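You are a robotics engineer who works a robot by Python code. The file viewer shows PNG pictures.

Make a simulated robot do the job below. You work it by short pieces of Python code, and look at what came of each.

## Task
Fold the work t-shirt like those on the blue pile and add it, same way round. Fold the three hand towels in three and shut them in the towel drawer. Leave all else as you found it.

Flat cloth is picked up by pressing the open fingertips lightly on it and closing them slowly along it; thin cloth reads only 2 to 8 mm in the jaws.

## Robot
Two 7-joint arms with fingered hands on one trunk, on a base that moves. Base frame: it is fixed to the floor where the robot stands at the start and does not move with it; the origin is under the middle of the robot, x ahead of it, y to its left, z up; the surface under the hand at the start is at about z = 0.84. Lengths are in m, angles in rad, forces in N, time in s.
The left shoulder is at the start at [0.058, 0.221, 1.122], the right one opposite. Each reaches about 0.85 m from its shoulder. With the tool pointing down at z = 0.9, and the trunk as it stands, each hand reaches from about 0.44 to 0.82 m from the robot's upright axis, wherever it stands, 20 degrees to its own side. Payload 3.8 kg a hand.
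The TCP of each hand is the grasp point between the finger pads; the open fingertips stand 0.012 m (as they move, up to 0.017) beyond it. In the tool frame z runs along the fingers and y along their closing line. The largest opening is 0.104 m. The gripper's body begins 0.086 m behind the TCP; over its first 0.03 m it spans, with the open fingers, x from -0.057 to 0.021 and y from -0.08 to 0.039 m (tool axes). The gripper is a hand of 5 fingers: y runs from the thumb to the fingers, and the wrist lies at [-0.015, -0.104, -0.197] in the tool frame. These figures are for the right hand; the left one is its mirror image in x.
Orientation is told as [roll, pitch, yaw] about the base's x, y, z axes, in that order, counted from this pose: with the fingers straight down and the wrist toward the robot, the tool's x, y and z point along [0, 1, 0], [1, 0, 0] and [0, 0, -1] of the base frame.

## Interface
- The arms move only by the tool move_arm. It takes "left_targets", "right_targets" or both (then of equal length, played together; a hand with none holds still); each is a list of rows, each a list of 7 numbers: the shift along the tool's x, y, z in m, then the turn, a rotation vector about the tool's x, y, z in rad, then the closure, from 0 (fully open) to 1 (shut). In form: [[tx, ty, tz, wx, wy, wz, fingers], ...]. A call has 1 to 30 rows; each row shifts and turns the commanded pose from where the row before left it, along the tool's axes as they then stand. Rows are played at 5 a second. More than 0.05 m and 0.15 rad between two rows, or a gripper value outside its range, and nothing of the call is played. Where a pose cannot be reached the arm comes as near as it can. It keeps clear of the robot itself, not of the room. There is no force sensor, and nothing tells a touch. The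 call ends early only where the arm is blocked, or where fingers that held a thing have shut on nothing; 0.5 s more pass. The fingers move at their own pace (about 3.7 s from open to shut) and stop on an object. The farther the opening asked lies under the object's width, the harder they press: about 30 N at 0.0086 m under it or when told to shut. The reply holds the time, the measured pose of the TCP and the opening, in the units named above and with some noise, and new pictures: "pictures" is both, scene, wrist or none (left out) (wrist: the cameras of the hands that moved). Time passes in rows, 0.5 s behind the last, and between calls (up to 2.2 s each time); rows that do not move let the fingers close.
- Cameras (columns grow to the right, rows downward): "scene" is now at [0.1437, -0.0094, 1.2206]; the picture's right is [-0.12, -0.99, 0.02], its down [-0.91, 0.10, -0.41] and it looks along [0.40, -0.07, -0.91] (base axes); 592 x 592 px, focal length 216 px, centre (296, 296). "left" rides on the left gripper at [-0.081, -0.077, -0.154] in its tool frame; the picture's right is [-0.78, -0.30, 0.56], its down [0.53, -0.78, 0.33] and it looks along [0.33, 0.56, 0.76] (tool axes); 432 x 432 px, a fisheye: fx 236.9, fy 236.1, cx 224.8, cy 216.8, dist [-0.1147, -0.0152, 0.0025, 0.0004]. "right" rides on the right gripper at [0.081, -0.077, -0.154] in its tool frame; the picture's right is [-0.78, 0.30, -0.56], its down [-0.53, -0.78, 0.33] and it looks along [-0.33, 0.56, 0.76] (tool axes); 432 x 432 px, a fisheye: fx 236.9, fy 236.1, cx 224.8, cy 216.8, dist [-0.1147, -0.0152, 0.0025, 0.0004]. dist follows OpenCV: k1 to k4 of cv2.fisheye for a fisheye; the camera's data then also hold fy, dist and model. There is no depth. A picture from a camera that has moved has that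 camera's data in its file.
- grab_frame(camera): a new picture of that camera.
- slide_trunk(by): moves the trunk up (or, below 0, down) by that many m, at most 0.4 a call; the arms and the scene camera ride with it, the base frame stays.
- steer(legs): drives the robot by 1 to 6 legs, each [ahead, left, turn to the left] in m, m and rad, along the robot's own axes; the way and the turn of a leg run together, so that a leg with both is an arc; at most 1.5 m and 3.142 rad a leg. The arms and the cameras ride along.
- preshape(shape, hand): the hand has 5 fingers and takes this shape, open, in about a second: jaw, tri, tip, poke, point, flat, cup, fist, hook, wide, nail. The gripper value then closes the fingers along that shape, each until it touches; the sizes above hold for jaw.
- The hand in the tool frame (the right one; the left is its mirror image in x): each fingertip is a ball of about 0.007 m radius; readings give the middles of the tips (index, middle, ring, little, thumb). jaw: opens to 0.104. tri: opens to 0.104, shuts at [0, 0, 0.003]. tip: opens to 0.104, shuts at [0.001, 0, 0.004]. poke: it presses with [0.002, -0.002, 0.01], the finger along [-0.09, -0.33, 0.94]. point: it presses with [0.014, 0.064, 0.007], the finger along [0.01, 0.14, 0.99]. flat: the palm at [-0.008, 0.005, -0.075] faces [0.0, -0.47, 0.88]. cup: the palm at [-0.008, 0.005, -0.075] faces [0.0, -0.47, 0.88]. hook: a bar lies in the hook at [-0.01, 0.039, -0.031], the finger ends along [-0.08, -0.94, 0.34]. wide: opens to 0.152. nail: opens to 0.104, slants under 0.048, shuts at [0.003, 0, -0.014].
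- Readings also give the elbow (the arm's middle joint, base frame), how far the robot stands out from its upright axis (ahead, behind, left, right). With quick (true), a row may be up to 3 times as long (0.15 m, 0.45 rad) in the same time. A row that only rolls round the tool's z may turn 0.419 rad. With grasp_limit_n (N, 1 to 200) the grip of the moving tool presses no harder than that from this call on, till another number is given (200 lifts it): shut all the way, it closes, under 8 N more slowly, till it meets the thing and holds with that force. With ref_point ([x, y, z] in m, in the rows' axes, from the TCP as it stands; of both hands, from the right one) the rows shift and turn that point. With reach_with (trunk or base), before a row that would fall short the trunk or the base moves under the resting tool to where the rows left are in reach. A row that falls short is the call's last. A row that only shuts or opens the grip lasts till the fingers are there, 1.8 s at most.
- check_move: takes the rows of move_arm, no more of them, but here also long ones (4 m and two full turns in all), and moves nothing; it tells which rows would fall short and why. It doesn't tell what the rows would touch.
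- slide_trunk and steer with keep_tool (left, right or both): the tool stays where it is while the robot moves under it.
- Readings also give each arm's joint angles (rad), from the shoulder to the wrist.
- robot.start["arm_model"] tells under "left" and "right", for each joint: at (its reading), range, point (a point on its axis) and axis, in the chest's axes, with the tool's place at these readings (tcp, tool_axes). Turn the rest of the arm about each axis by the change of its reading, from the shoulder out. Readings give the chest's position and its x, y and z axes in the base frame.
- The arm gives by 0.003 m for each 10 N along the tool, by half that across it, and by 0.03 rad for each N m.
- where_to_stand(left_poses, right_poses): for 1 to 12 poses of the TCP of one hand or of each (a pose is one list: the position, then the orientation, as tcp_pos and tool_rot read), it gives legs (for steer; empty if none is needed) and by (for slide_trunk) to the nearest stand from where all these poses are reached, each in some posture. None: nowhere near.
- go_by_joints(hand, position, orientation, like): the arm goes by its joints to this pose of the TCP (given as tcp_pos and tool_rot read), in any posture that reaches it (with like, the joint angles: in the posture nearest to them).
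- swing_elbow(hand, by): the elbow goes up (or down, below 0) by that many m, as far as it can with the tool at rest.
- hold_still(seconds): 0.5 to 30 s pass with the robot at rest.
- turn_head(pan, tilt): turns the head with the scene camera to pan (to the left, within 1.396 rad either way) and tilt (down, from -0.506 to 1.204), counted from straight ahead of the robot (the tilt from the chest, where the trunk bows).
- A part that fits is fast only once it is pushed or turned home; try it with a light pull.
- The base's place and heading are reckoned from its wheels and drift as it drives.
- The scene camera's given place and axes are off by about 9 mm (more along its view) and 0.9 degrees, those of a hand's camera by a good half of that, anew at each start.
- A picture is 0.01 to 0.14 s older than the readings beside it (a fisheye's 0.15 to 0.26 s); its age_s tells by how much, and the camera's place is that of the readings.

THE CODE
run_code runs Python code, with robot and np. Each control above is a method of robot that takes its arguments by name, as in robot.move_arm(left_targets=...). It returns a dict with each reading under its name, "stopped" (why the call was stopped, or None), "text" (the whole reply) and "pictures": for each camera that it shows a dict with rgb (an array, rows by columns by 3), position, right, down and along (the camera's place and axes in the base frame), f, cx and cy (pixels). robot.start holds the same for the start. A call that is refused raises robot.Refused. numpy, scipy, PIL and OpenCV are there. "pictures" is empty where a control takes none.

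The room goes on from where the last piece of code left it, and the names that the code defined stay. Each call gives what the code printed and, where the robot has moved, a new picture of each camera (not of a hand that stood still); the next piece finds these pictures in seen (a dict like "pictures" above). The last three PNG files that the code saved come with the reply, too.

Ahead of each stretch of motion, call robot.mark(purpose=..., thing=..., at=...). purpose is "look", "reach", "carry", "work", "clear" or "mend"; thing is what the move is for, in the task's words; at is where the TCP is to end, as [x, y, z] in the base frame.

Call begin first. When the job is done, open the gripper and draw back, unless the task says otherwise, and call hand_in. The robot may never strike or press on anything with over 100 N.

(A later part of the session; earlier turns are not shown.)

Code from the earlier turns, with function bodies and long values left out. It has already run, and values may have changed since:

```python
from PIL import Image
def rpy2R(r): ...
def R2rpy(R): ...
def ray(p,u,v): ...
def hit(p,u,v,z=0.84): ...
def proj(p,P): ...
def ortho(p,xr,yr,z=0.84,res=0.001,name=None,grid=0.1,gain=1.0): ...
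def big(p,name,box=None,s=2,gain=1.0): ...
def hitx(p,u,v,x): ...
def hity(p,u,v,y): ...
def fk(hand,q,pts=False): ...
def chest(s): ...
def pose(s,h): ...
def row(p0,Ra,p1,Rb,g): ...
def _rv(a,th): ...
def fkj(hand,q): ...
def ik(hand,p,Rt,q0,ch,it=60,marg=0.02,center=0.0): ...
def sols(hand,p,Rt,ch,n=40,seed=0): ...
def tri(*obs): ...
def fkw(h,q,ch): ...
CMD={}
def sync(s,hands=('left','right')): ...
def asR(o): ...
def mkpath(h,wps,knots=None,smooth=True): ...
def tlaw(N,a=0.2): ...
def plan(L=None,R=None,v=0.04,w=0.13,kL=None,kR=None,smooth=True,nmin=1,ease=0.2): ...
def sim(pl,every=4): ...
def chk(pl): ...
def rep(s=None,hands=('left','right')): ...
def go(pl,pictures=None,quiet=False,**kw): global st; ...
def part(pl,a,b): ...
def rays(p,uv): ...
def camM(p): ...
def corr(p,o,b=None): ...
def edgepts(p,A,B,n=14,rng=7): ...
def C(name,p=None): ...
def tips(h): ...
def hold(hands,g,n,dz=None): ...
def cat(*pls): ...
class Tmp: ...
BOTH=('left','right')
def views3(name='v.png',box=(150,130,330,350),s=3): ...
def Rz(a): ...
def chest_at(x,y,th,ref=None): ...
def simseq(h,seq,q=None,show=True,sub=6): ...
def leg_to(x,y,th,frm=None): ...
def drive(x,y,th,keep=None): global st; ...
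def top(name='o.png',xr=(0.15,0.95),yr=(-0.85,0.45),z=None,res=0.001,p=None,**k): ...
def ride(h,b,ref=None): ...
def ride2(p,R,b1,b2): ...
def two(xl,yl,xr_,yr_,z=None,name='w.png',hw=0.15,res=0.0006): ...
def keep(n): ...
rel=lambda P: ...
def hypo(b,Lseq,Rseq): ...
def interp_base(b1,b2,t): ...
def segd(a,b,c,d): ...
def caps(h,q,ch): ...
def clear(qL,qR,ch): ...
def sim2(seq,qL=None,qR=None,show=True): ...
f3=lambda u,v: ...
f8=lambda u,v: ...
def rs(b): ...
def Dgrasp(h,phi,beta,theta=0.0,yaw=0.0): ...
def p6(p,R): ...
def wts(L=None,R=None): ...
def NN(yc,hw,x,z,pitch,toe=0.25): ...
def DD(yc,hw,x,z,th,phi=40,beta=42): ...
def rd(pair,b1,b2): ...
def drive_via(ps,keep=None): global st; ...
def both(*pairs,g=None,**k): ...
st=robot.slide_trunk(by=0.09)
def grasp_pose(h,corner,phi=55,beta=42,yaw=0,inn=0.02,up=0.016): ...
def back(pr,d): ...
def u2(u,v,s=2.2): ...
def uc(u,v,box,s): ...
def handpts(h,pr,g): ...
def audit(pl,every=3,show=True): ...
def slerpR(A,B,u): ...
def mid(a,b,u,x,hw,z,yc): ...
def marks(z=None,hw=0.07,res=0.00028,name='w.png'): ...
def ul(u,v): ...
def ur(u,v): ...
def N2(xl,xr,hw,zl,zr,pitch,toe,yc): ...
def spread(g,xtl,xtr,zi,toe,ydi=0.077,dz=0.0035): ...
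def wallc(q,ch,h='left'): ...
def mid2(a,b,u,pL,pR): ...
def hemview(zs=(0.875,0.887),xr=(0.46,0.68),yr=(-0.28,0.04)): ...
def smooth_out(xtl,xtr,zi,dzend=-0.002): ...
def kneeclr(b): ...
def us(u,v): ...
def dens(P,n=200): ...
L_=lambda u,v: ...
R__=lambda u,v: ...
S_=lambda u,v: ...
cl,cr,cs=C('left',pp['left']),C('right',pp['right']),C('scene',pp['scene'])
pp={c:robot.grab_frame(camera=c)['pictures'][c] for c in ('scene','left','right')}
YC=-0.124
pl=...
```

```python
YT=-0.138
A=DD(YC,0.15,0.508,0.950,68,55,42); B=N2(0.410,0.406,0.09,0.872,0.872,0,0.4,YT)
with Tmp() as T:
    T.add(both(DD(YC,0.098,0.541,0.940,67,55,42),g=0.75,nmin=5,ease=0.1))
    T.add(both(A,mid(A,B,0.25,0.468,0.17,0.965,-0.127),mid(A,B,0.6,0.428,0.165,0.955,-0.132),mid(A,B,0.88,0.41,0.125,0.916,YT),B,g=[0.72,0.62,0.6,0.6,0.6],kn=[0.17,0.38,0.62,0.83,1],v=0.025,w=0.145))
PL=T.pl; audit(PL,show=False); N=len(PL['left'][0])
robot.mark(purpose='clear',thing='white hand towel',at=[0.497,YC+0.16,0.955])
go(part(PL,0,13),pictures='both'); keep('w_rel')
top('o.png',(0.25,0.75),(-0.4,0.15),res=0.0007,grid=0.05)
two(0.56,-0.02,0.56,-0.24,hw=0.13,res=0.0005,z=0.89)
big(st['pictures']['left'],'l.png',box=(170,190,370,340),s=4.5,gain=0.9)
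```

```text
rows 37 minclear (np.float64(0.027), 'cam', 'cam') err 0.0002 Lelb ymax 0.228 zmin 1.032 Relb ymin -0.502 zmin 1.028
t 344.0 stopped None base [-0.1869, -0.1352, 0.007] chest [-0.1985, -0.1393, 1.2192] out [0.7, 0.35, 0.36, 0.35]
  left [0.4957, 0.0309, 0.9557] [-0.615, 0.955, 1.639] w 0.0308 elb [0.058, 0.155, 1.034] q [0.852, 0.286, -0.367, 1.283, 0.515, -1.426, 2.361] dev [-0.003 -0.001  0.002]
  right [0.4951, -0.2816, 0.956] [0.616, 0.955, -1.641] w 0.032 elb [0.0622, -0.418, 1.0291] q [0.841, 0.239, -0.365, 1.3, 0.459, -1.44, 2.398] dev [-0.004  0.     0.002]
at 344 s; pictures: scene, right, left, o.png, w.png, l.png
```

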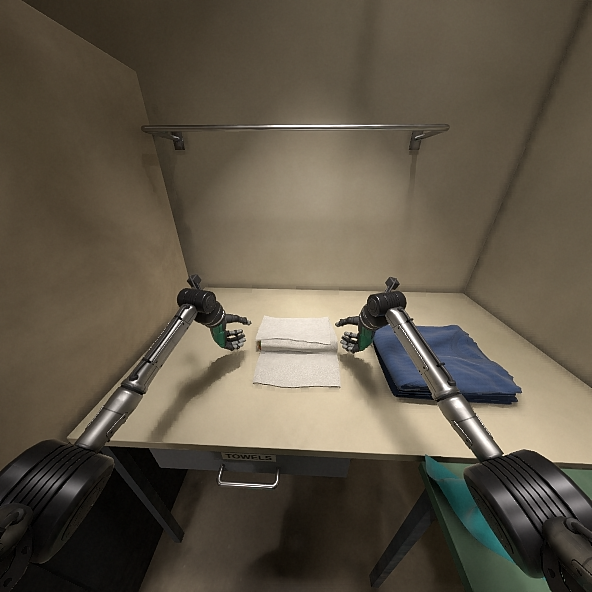

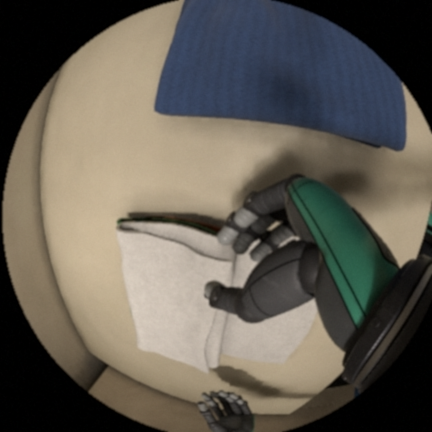

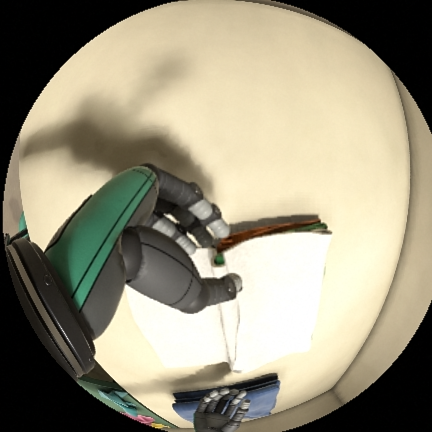

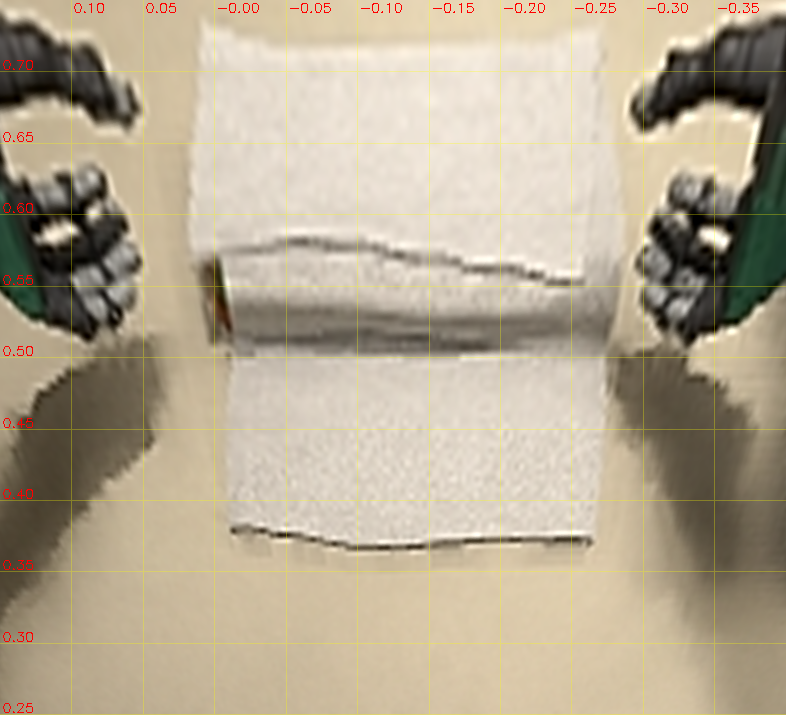

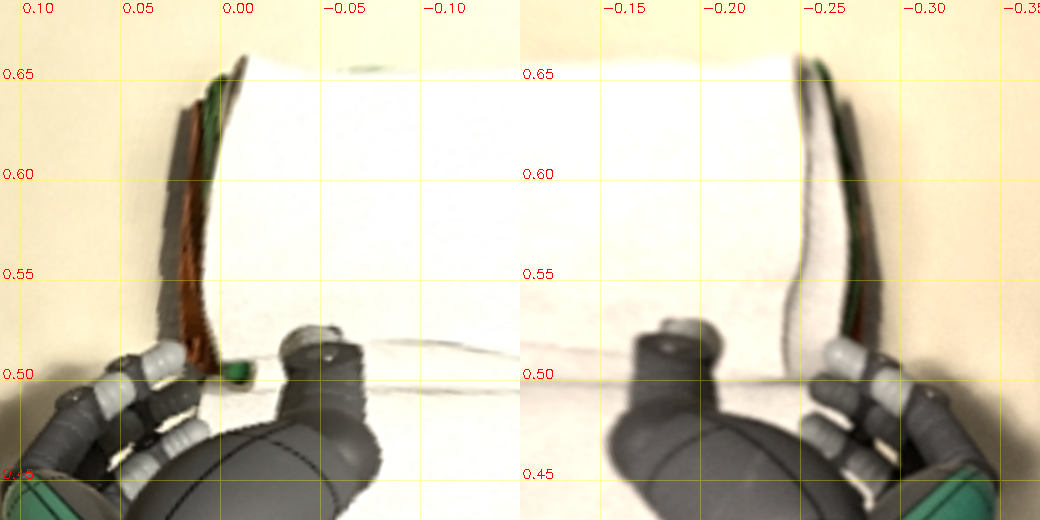

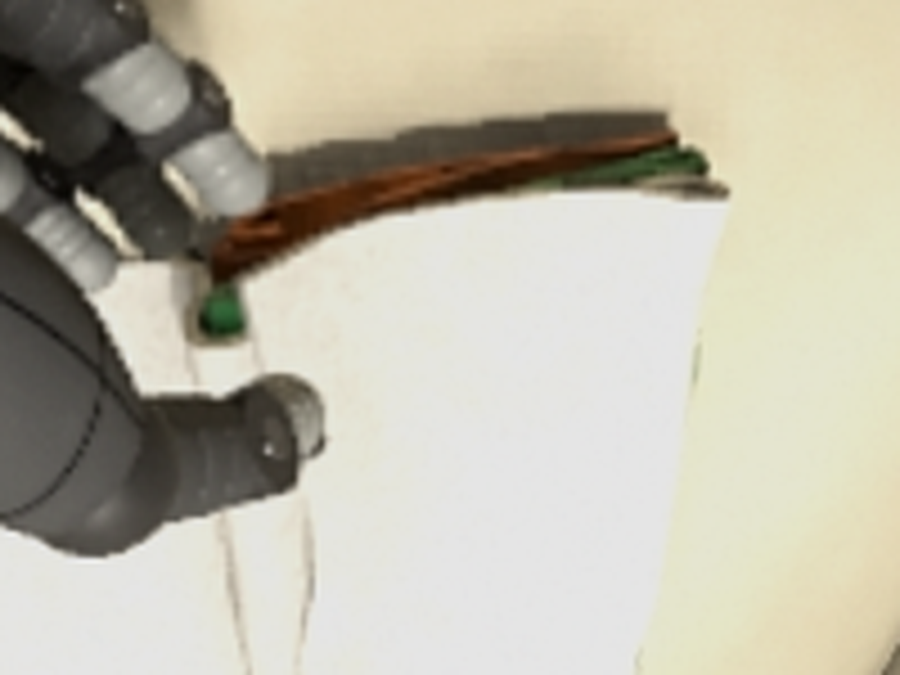

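```python
robot.mark(purpose='reach',thing='white hand towel',at=[0.410,YT+0.09,0.872])
go(part(PL,13,N),pictures='both')
marks()
```

```text
t 349.2 stopped None base [-0.1869, -0.1352, 0.007] chest [-0.1985, -0.1393, 1.2196] out [0.66, 0.35, 0.42, 0.42]
  left [0.4076, -0.048, 0.8736] [-0.002, 0.0, -0.396] w 0.0407 elb [0.05, 0.1979, 1.0479] q [0.904, 0.485, -0.918, 1.449, 0.698, -1.079, 0.339] dev [-0.002  0.     0.002]
  right [0.4037, -0.2289, 0.8734] [0.0, -0.004, 0.402] w 0.0415 elb [0.0488, -0.4802, 1.045] q [0.881, 0.503, -0.901, 1.482, 0.686, -1.086, 0.346] dev [-0.002 -0.001  0.001]
at 349 s; pictures: scene, right, left, w.png
```

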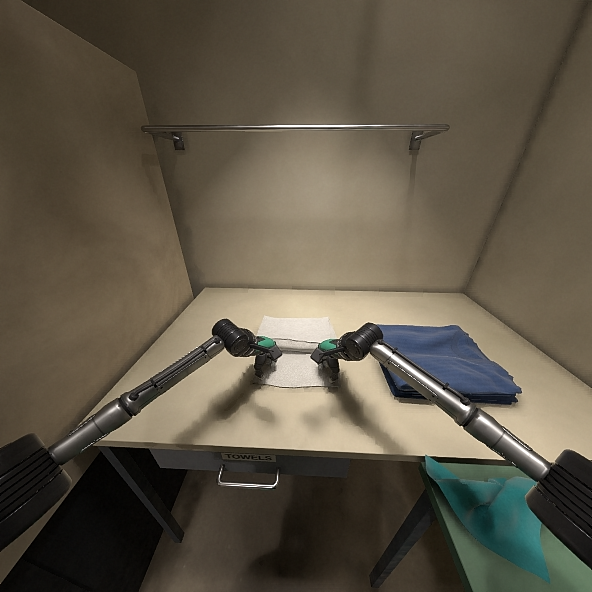

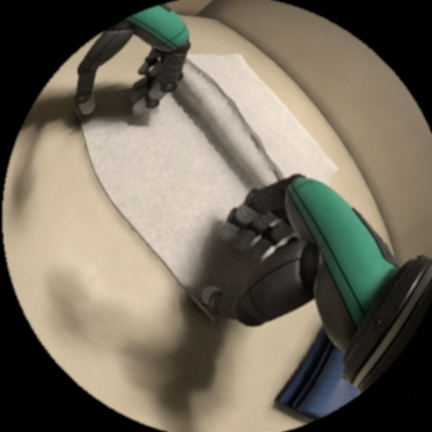

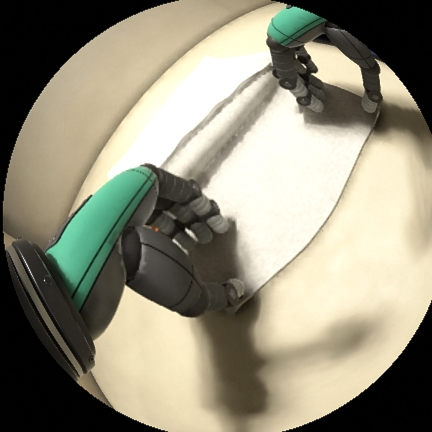

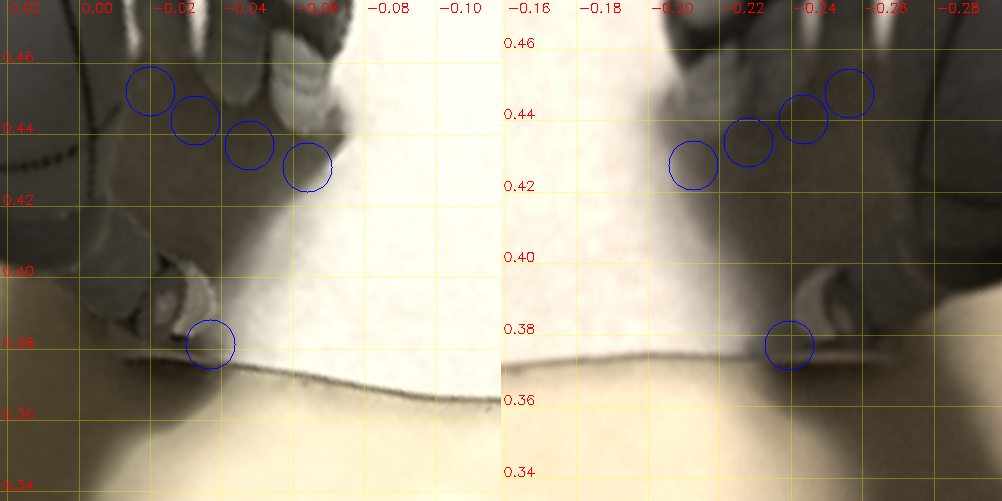

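```python
with Tmp() as T:
    T.add(both(N2(0.412,0.411,0.09,0.853,0.8533,0,0.4,YT),g=0.6,v=0.008,nmin=4)); T.add(hold(BOTH,0.6,1))
    T.add(hold(BOTH,1.0,10)); T.add(hold(BOTH,1.0,2))
go(T.pl,pictures='both')
big(st['pictures']['left'],'l.png',box=(100,40,400,340),s=2.6,gain=0.85); big(st['pictures']['right'],'r.png',box=(40,40,340,340),s=2.6,gain=1.1)
top('o.png',(0.25,0.75),(-0.4,0.15),res=0.0007,grid=0.05)
```

```text
t 353.4 stopped None base [-0.1868, -0.1352, 0.007] chest [-0.1994, -0.1398, 1.2196] out [0.65, 0.35, 0.41, 0.42]
  left [0.4092, -0.049, 0.8573] [-0.002, -0.003, -0.396] w 0.0051 elb [0.0489, 0.1941, 1.044] q [0.887, 0.469, -0.925, 1.408, 0.686, -1.037, 0.328] dev [-0.003 -0.001  0.004]
  right [0.4091, -0.2275, 0.8579] [0.002, -0.01, 0.401] w 0.0035 elb [0.049, -0.4729, 1.041] q [0.871, 0.48, -0.908, 1.426, 0.675, -1.038, 0.328] dev [-0.002  0.001  0.005]
at 353 s; pictures: scene, right, left, l.png, r.png, o.png
```

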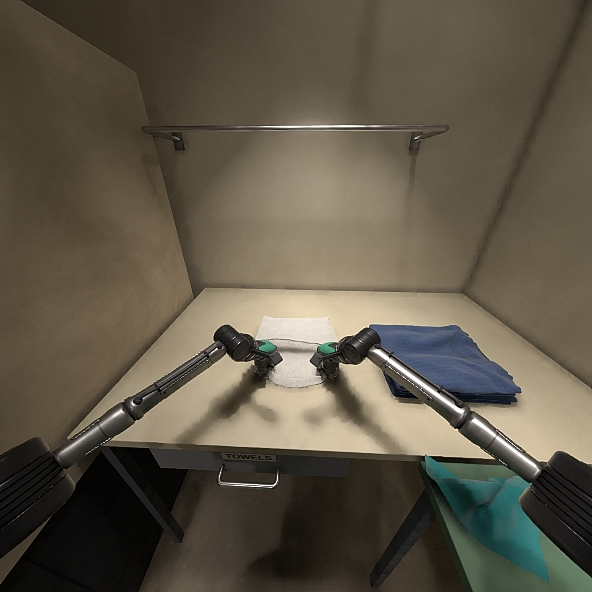

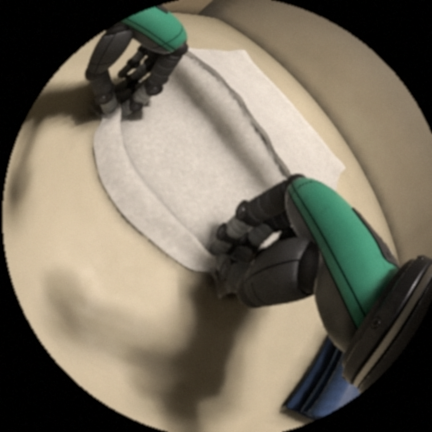

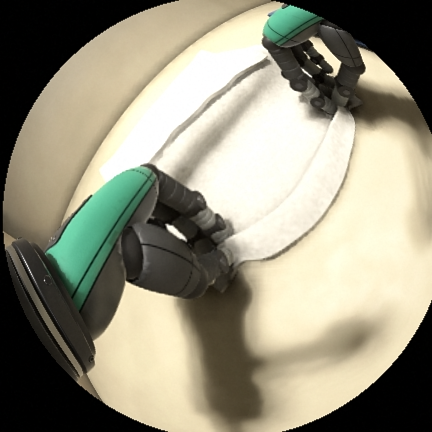

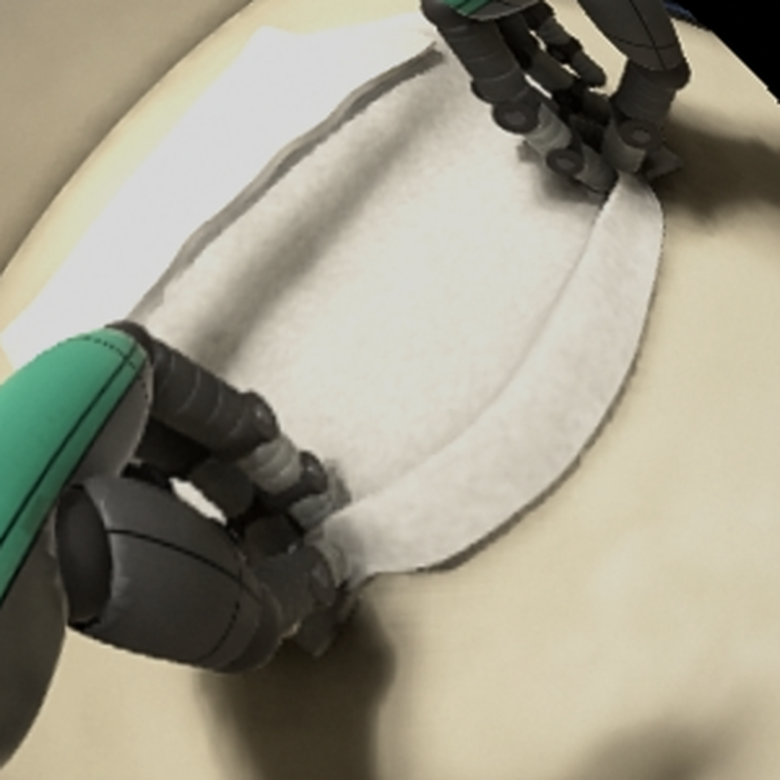

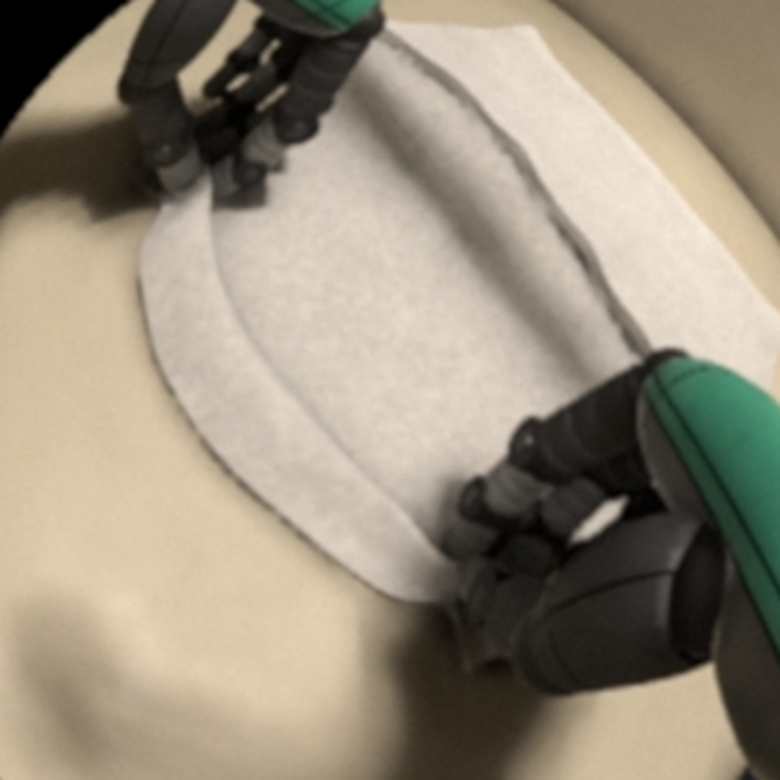

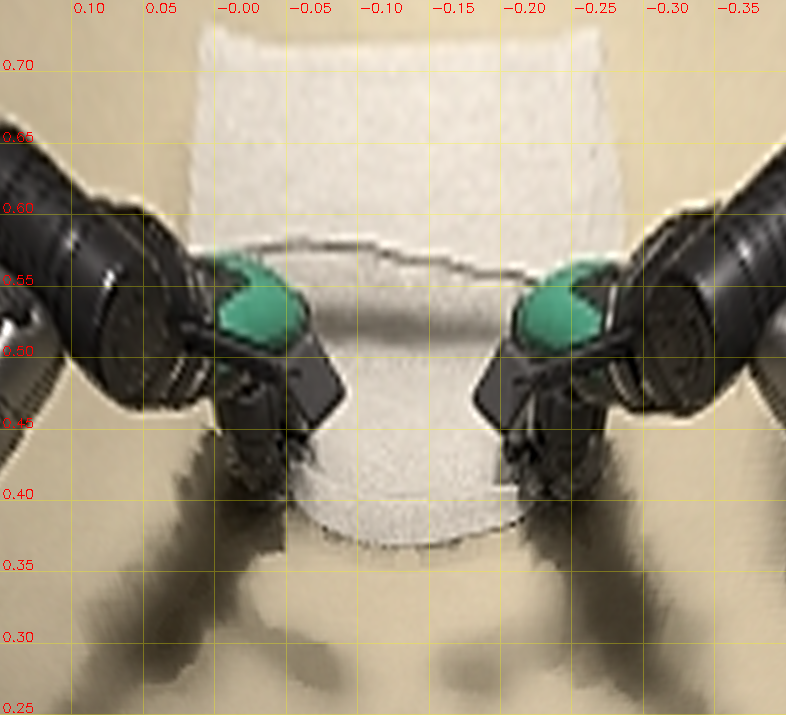

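```python
robot.mark(purpose='work',thing='white hand towel',at=[0.584,YT+0.09,0.917])
pl=both(NN(YT,0.091,0.404,0.922,0,0.4),NN(YT+0.002,0.092,0.446,0.982,0.03,0.42),g=1.0,v=0.016)
ok=go(pl)
b1=tuple(st['robot x, y, heading'])
if ok: ok=drive(b1[0]+0.094,b1[1],b1[2])
for h in BOTH: CMD[h][2]=1.0
YT2=-0.134
if ok:
    pl=both(NN(YT2,0.092,0.570,0.954,0.08,0.42),NN(YT2,0.092,0.584,0.917,0.10,0.42),g=1.0,v=0.016)
    if chk(pl): go(pl,pictures='both')
    big(st['pictures']['left'],'l.png',box=(120,20,432,380),s=2.5,gain=0.85); big(st['pictures']['right'],'r.png',box=(0,20,312,380),s=2.5)
    top('o.png',(0.40,0.75),(-0.35,0.1),res=0.0006,grid=0.05,z=0.89)
```

```text
t 356.2 stopped None base [-0.1869, -0.1352, 0.007] chest [-0.1978, -0.1398, 1.2184] out [0.69, 0.35, 0.4, 0.4]
  left [0.443, -0.0454, 0.9849] [0.002, 0.027, -0.424] w 0.0021 elb [0.0911, 0.1811, 1.1] q [1.147, 0.417, -0.866, 1.332, 0.85, -1.279, 0.225] dev [-0.003 -0.001  0.003]
  right [0.4431, -0.2276, 0.9836] [0.001, 0.023, 0.417] w 0.001 elb [0.093, -0.4579, 1.097] q [1.129, 0.419, -0.85, 1.349, 0.827, -1.283, 0.244] dev [-0.003  0.     0.002]
t 358.1 stopped None base [-0.094, -0.1367, 0.006] chest [-0.1011, -0.1391, 1.2183] out [0.69, 0.37, 0.4, 0.4]
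  left [0.5402, -0.0452, 0.9833] [0.002, 0.029, -0.424] w 0.0021 elb [0.1871, 0.181, 1.1001] q [1.145, 0.417, -0.866, 1.332, 0.848, -1.278, 0.223] dev [ 0.094 -0.001  0.001]
  right [0.5397, -0.2277, 0.9828] [0.001, 0.023, 0.415] w 0.001 elb [0.1881, -0.457, 1.096] q [1.129, 0.419, -0.85, 1.349, 0.827, -1.281, 0.244] dev [0.094 0.    0.001]
CHECK: every row is in reach
t 359.9 stopped None base [-0.0943, -0.1366, 0.006] chest [-0.1028, -0.1392, 1.2184] out [0.73, 0.37, 0.34, 0.34]
  left [0.5824, -0.0434, 0.9199] [-0.005, 0.098, -0.422] w 0.002 elb [0.2051, 0.1269, 1.109] q [1.204, 0.227, -0.887, 0.871, 0.866, -1.134, 0.026] dev [-0.002 -0.001  0.003]
  right [0.5823, -0.2255, 0.9185] [0.003, 0.098, 0.42] w 0.001 elb [0.207, -0.4, 1.1071] q [1.196, 0.22, -0.878, 0.876, 0.841, -1.138, 0.044] dev [-0.002  0.001  0.002]
at 360 s; pictures: scene, right, left, l.png, r.png, o.png
```

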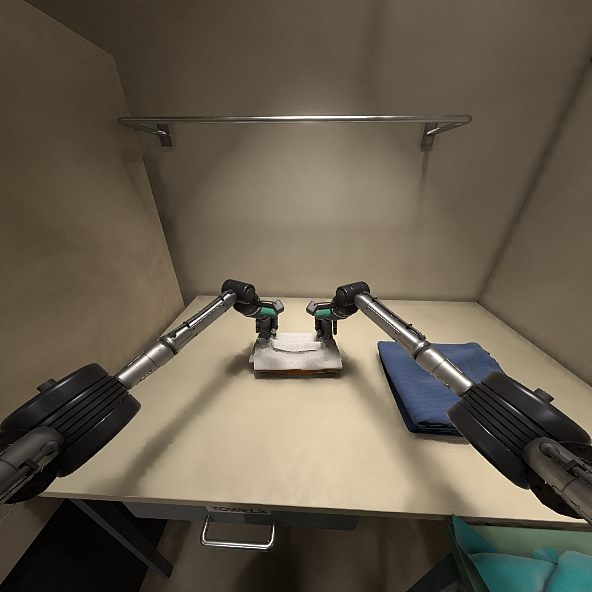

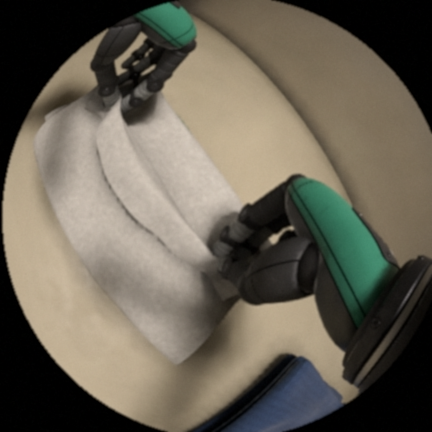

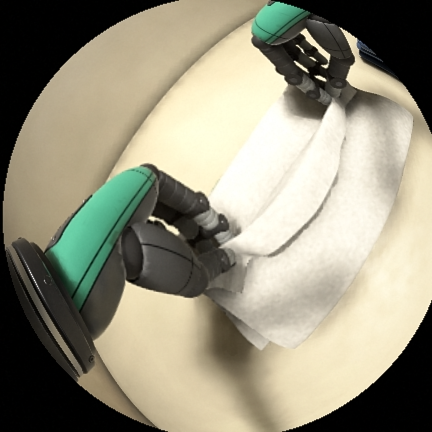

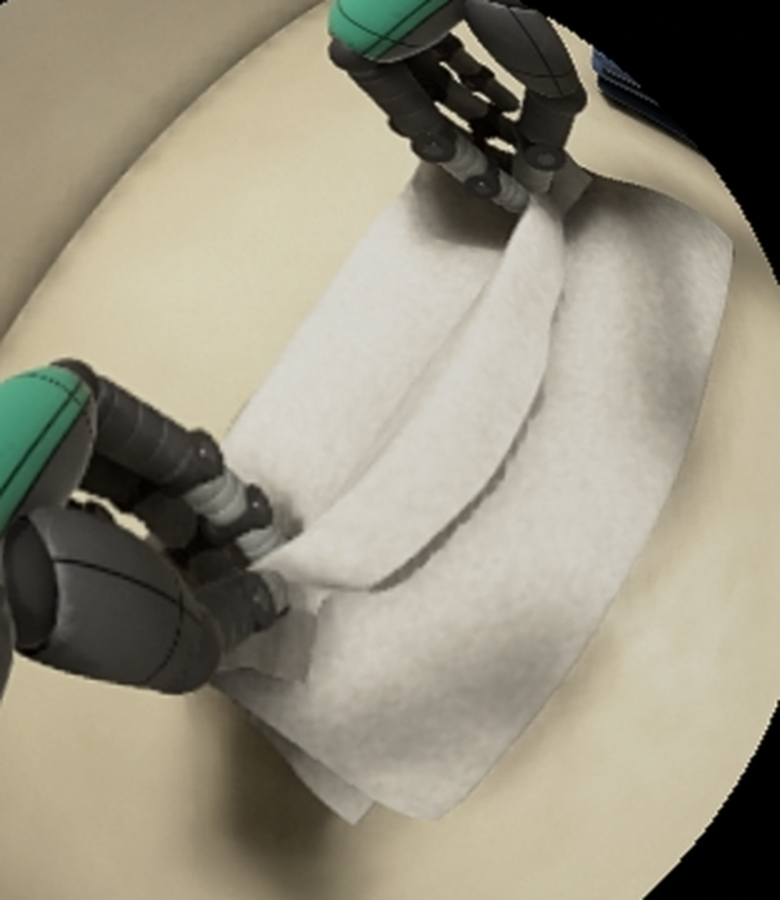

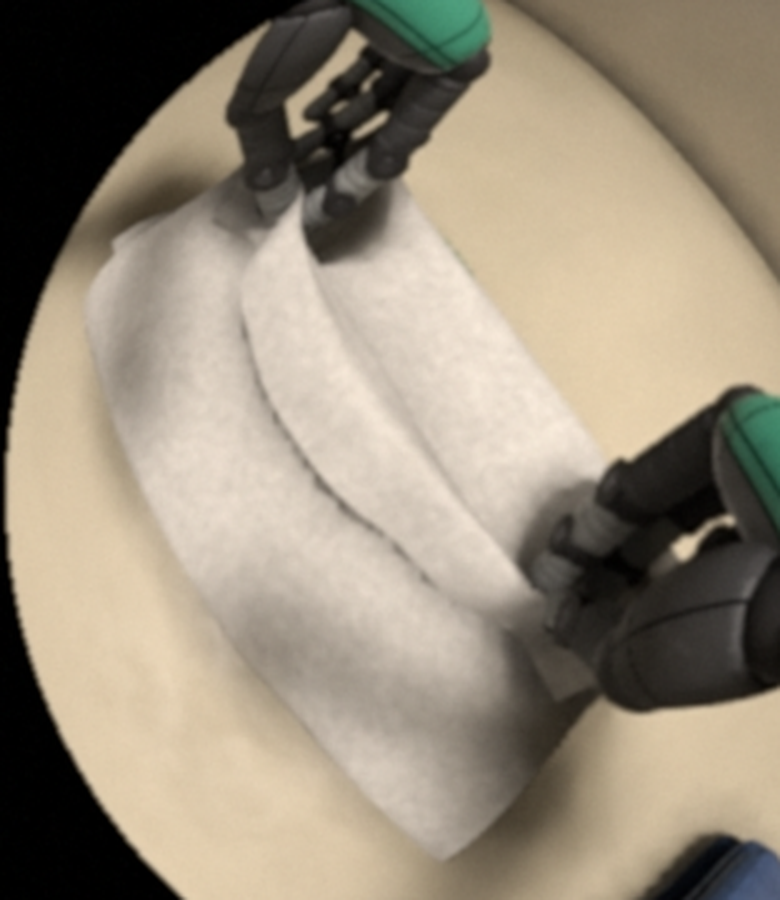

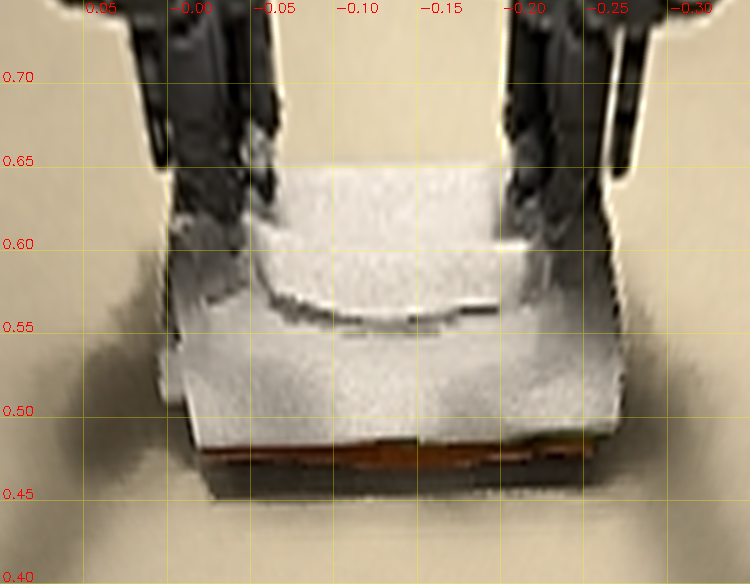

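```python
robot.mark(purpose='clear',thing='white hand towel',at=[0.596,YT2+0.09,0.947])
pl=both(NN(YT2,0.092,0.596,0.917,0.07,0.42),NN(YT2,0.092,0.606,0.927,0.02,0.43),NN(YT2,0.09,0.597,0.947,-0.04,0.45),g=[0.84,0.68,0.72],kn=[0.4,0.72,1],nmin=10,ease=0.1)
if chk(pl): go(pl,pictures='both')
big(st['pictures']['left'],'l.png',box=(120,20,432,400),s=2.4,gain=0.85); big(st['pictures']['right'],'r.png',box=(0,20,312,400),s=2.4)
def hemview(zs=(0.875,0.887),xr=(0.46,0.68),yr=(-0.29,0.03),gs=(1.1,1,1.25)):
    P=st['pictures']; cl,cr,cs=C('left',P['left']),C('right',P['right']),C('scene',P['scene']); rows=[]
    for z in zs:
        rows.append(np.hstack([np.array(ortho(c,xr,yr,z=z,res=0.0007,grid=0.05,gain=g)) for c,g in zip((cs,cl,cr),gs)]))
    Image.fromarray(np.vstack(rows)).save('w.png')
hemview((0.888,0.90),gs=(0.9,0.8,1.0))
```

```text
CHECK: every row is in reach
t 363.1 stopped None base [-0.0943, -0.1366, 0.006] chest [-0.1028, -0.1391, 1.2183] out [0.75, 0.37, 0.36, 0.36]
  left [0.5957, -0.0448, 0.9485] [0.0, -0.037, -0.45] w 0.0296 elb [0.2001, 0.144, 1.104] q [1.176, 0.284, -0.848, 0.988, 0.859, -1.063, 0.019] dev [-0.001 -0.001  0.002]
  right [0.5958, -0.2244, 0.948] [0.0, -0.038, 0.45] w 0.0293 elb [0.202, -0.4179, 1.1009] q [1.168, 0.279, -0.84, 0.998, 0.836, -1.068, 0.037] dev [-0.001 -0.     0.001]
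at 363 s; pictures: scene, right, left, l.png, r.png, w.png
```

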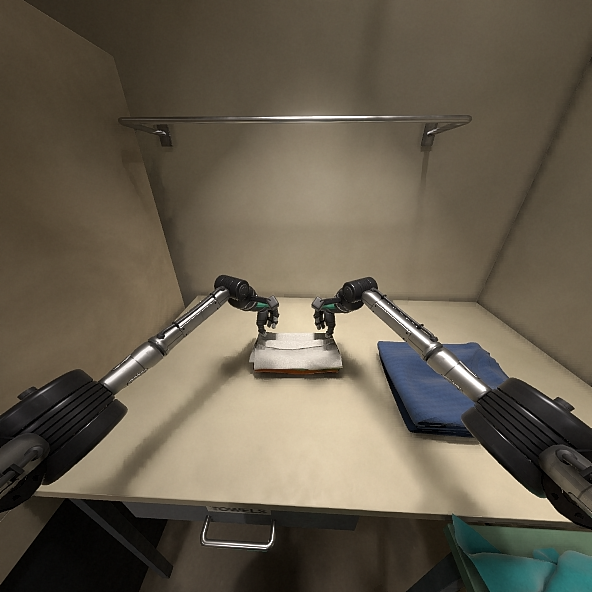

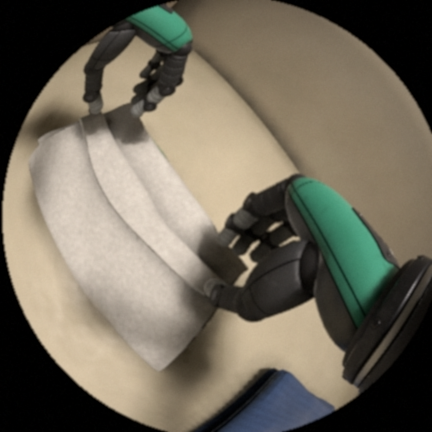

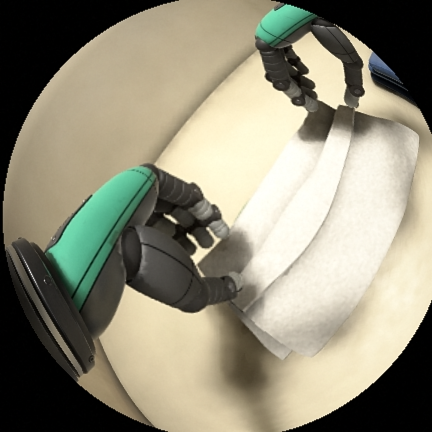

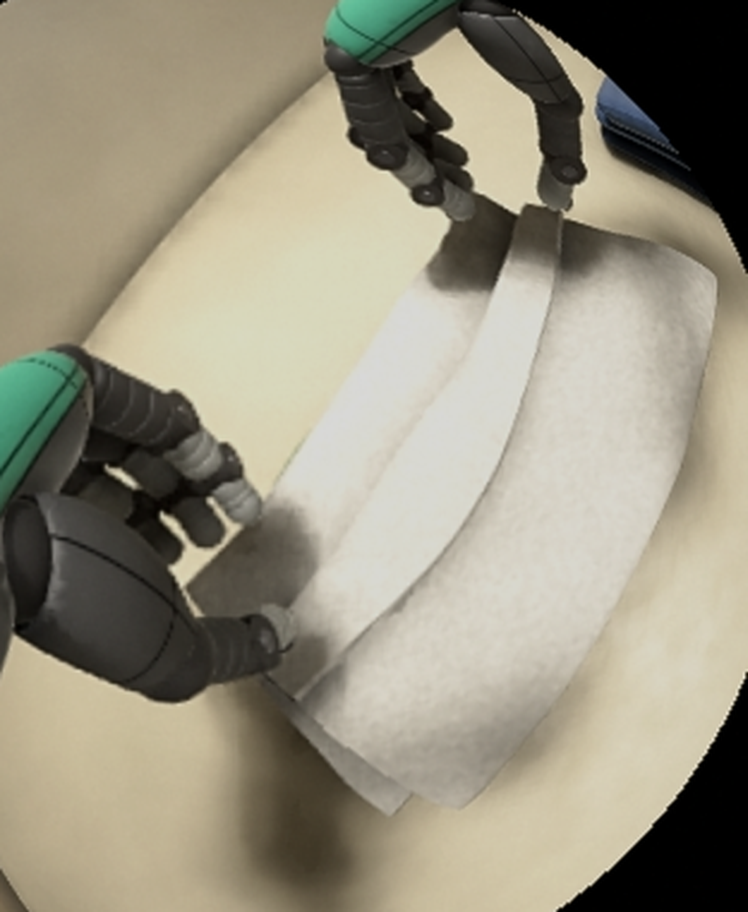

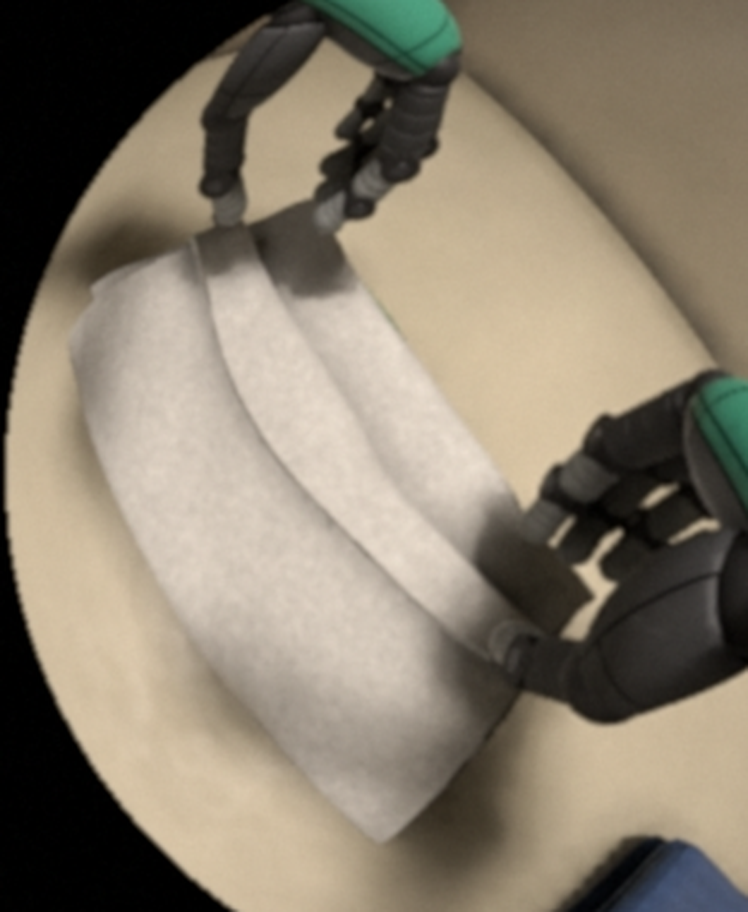

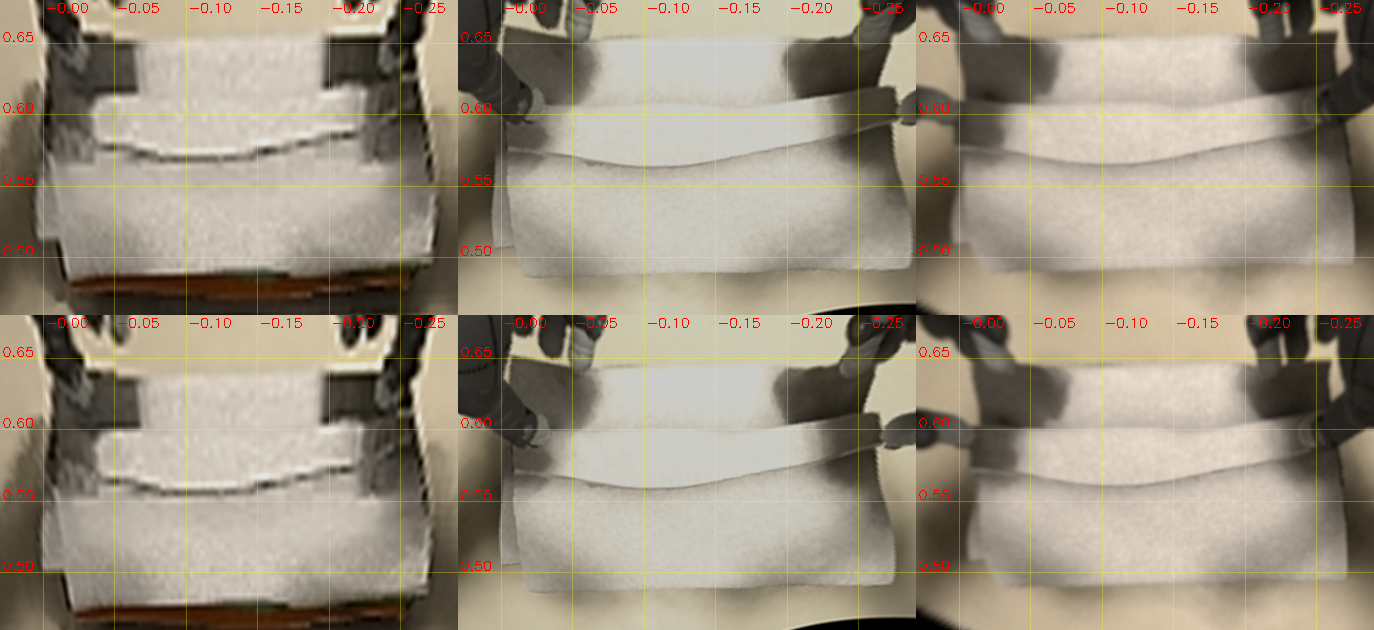

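```python
YH=-0.133
PL,n1,ks=smooth_out(0.551,0.565,(0.887,0.888))
audit(PL,show=False)
robot.mark(purpose='work',thing='white hand towel',at=[float(v) for v in ks[-1][0][0]])
if chk(PL):
    go(part(PL,0,n1),pictures='both'); print(tips('left').round(3),tips('right').round(3)); marks(z=0.888)
```

```text
rows 22 minclear (np.float64(0.039), 'cam', 'cam') err 0.0002 Lelb ymax 0.172 zmin 1.062 Relb ymin -0.432 zmin 1.067
CHECK: every row is in reach
t 365.0 stopped None base [-0.0943, -0.1366, 0.006] chest [-0.1037, -0.1392, 1.2183] out [0.73, 0.37, 0.39, 0.37]
  left [0.5629, -0.0467, 0.893] [0.005, -0.089, -0.461] w 0.0137 elb [0.1701, 0.1731, 1.064] q [1.004, 0.391, -0.883, 1.199, 0.794, -0.948, 0.115] dev [-0.002 -0.002  0.003]
  right [0.5764, -0.2206, 0.8934] [0.0, -0.083, 0.459] w 0.0139 elb [0.1801, -0.4321, 1.066] q [1.023, 0.328, -0.85, 1.107, 0.778, -0.949, 0.077] dev [-0.002  0.     0.003]
[[ 0.573 -0.058  0.891]
 [ 0.581 -0.043  0.89 ]
 [ 0.588 -0.028  0.895]
 [ 0.596 -0.016  0.906]
 [ 0.55  -0.041  0.889]] [[ 0.587 -0.21   0.891]
 [ 0.595 -0.225  0.891]
 [ 0.602 -0.238  0.895]
 [ 0.609 -0.251  0.907]
 [ 0.564 -0.226  0.889]]
at 365 s; pictures: scene, right, left, w.png
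```

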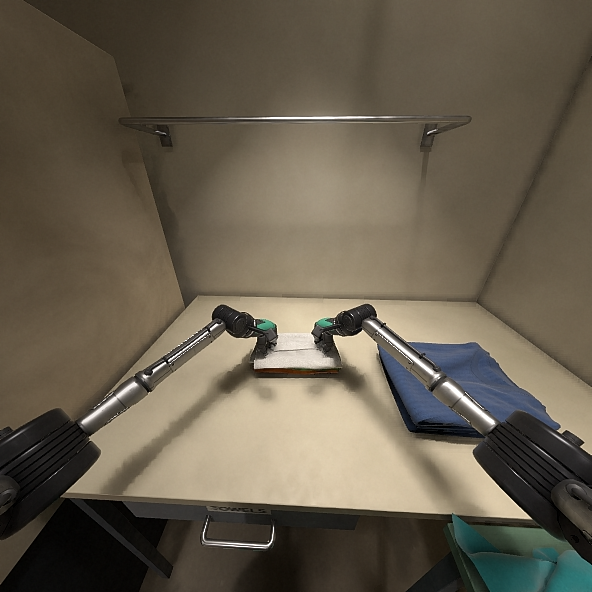

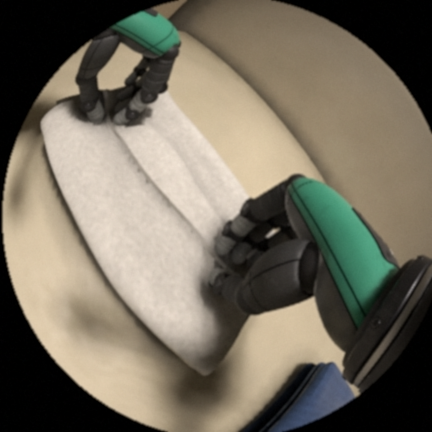

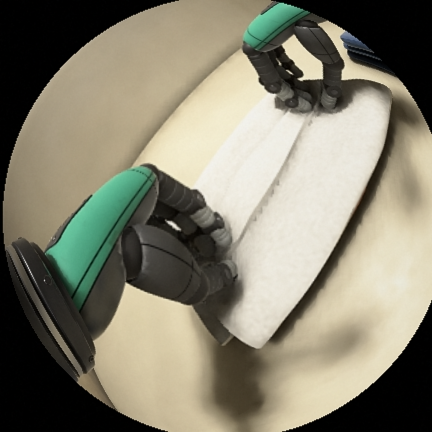

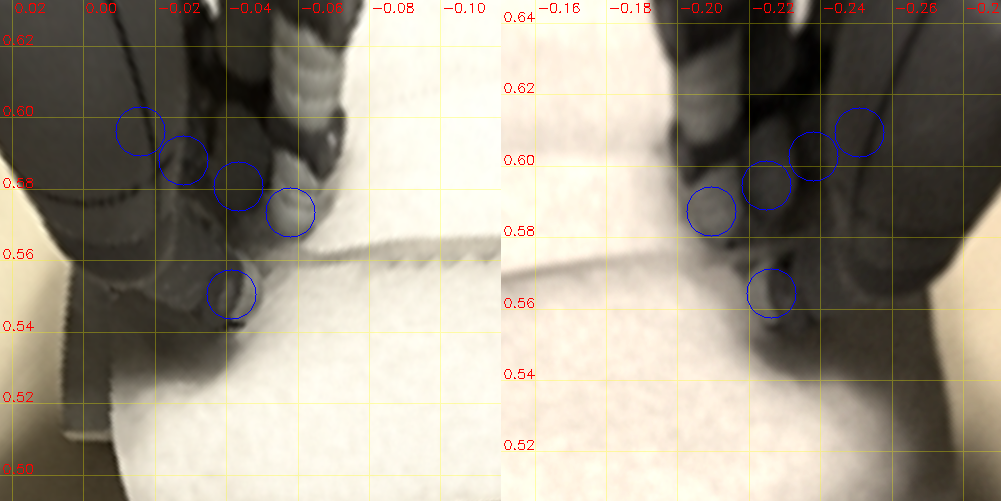

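```python
ok=go(part(PL,n1,len(PL['left'][0])),pictures='both')
print(tips('left').round(3),tips('right').round(3))
big(st['pictures']['left'],'l.png',box=(120,20,432,380),s=2.5,gain=0.85); big(st['pictures']['right'],'r.png',box=(0,20,312,380),s=2.5,gain=1.0)
```

```text
t 368.7 stopped None base [-0.0943, -0.1366, 0.006] chest [-0.1031, -0.139, 1.2181] out [0.78, 0.37, 0.35, 0.33]
  left [0.6007, -0.0316, 0.8899] [0.0, -0.023, -0.321] w 0.0963 elb [0.195, 0.1349, 1.088] q [1.122, 0.257, -0.883, 0.895, 0.764, -0.956, 0.138] dev [-0.001 -0.001  0.002]
  right [0.6143, -0.2357, 0.8903] [0.002, -0.022, 0.323] w 0.0935 elb [0.2039, -0.3912, 1.0958] q [1.157, 0.185, -0.846, 0.768, 0.749, -0.934, 0.087] dev [-0.002  0.     0.002]
[[ 0.651 -0.055  0.887]
 [ 0.662 -0.041  0.888]
 [ 0.66  -0.023  0.891]
 [ 0.661 -0.007  0.906]
 [ 0.546 -0.012  0.887]] [[ 0.663 -0.214  0.888]
 [ 0.667 -0.23   0.887]
 [ 0.675 -0.244  0.892]
 [ 0.677 -0.26   0.908]
 [ 0.559 -0.255  0.886]]
at 369 s; pictures: scene, right, left, l.png, r.png
```

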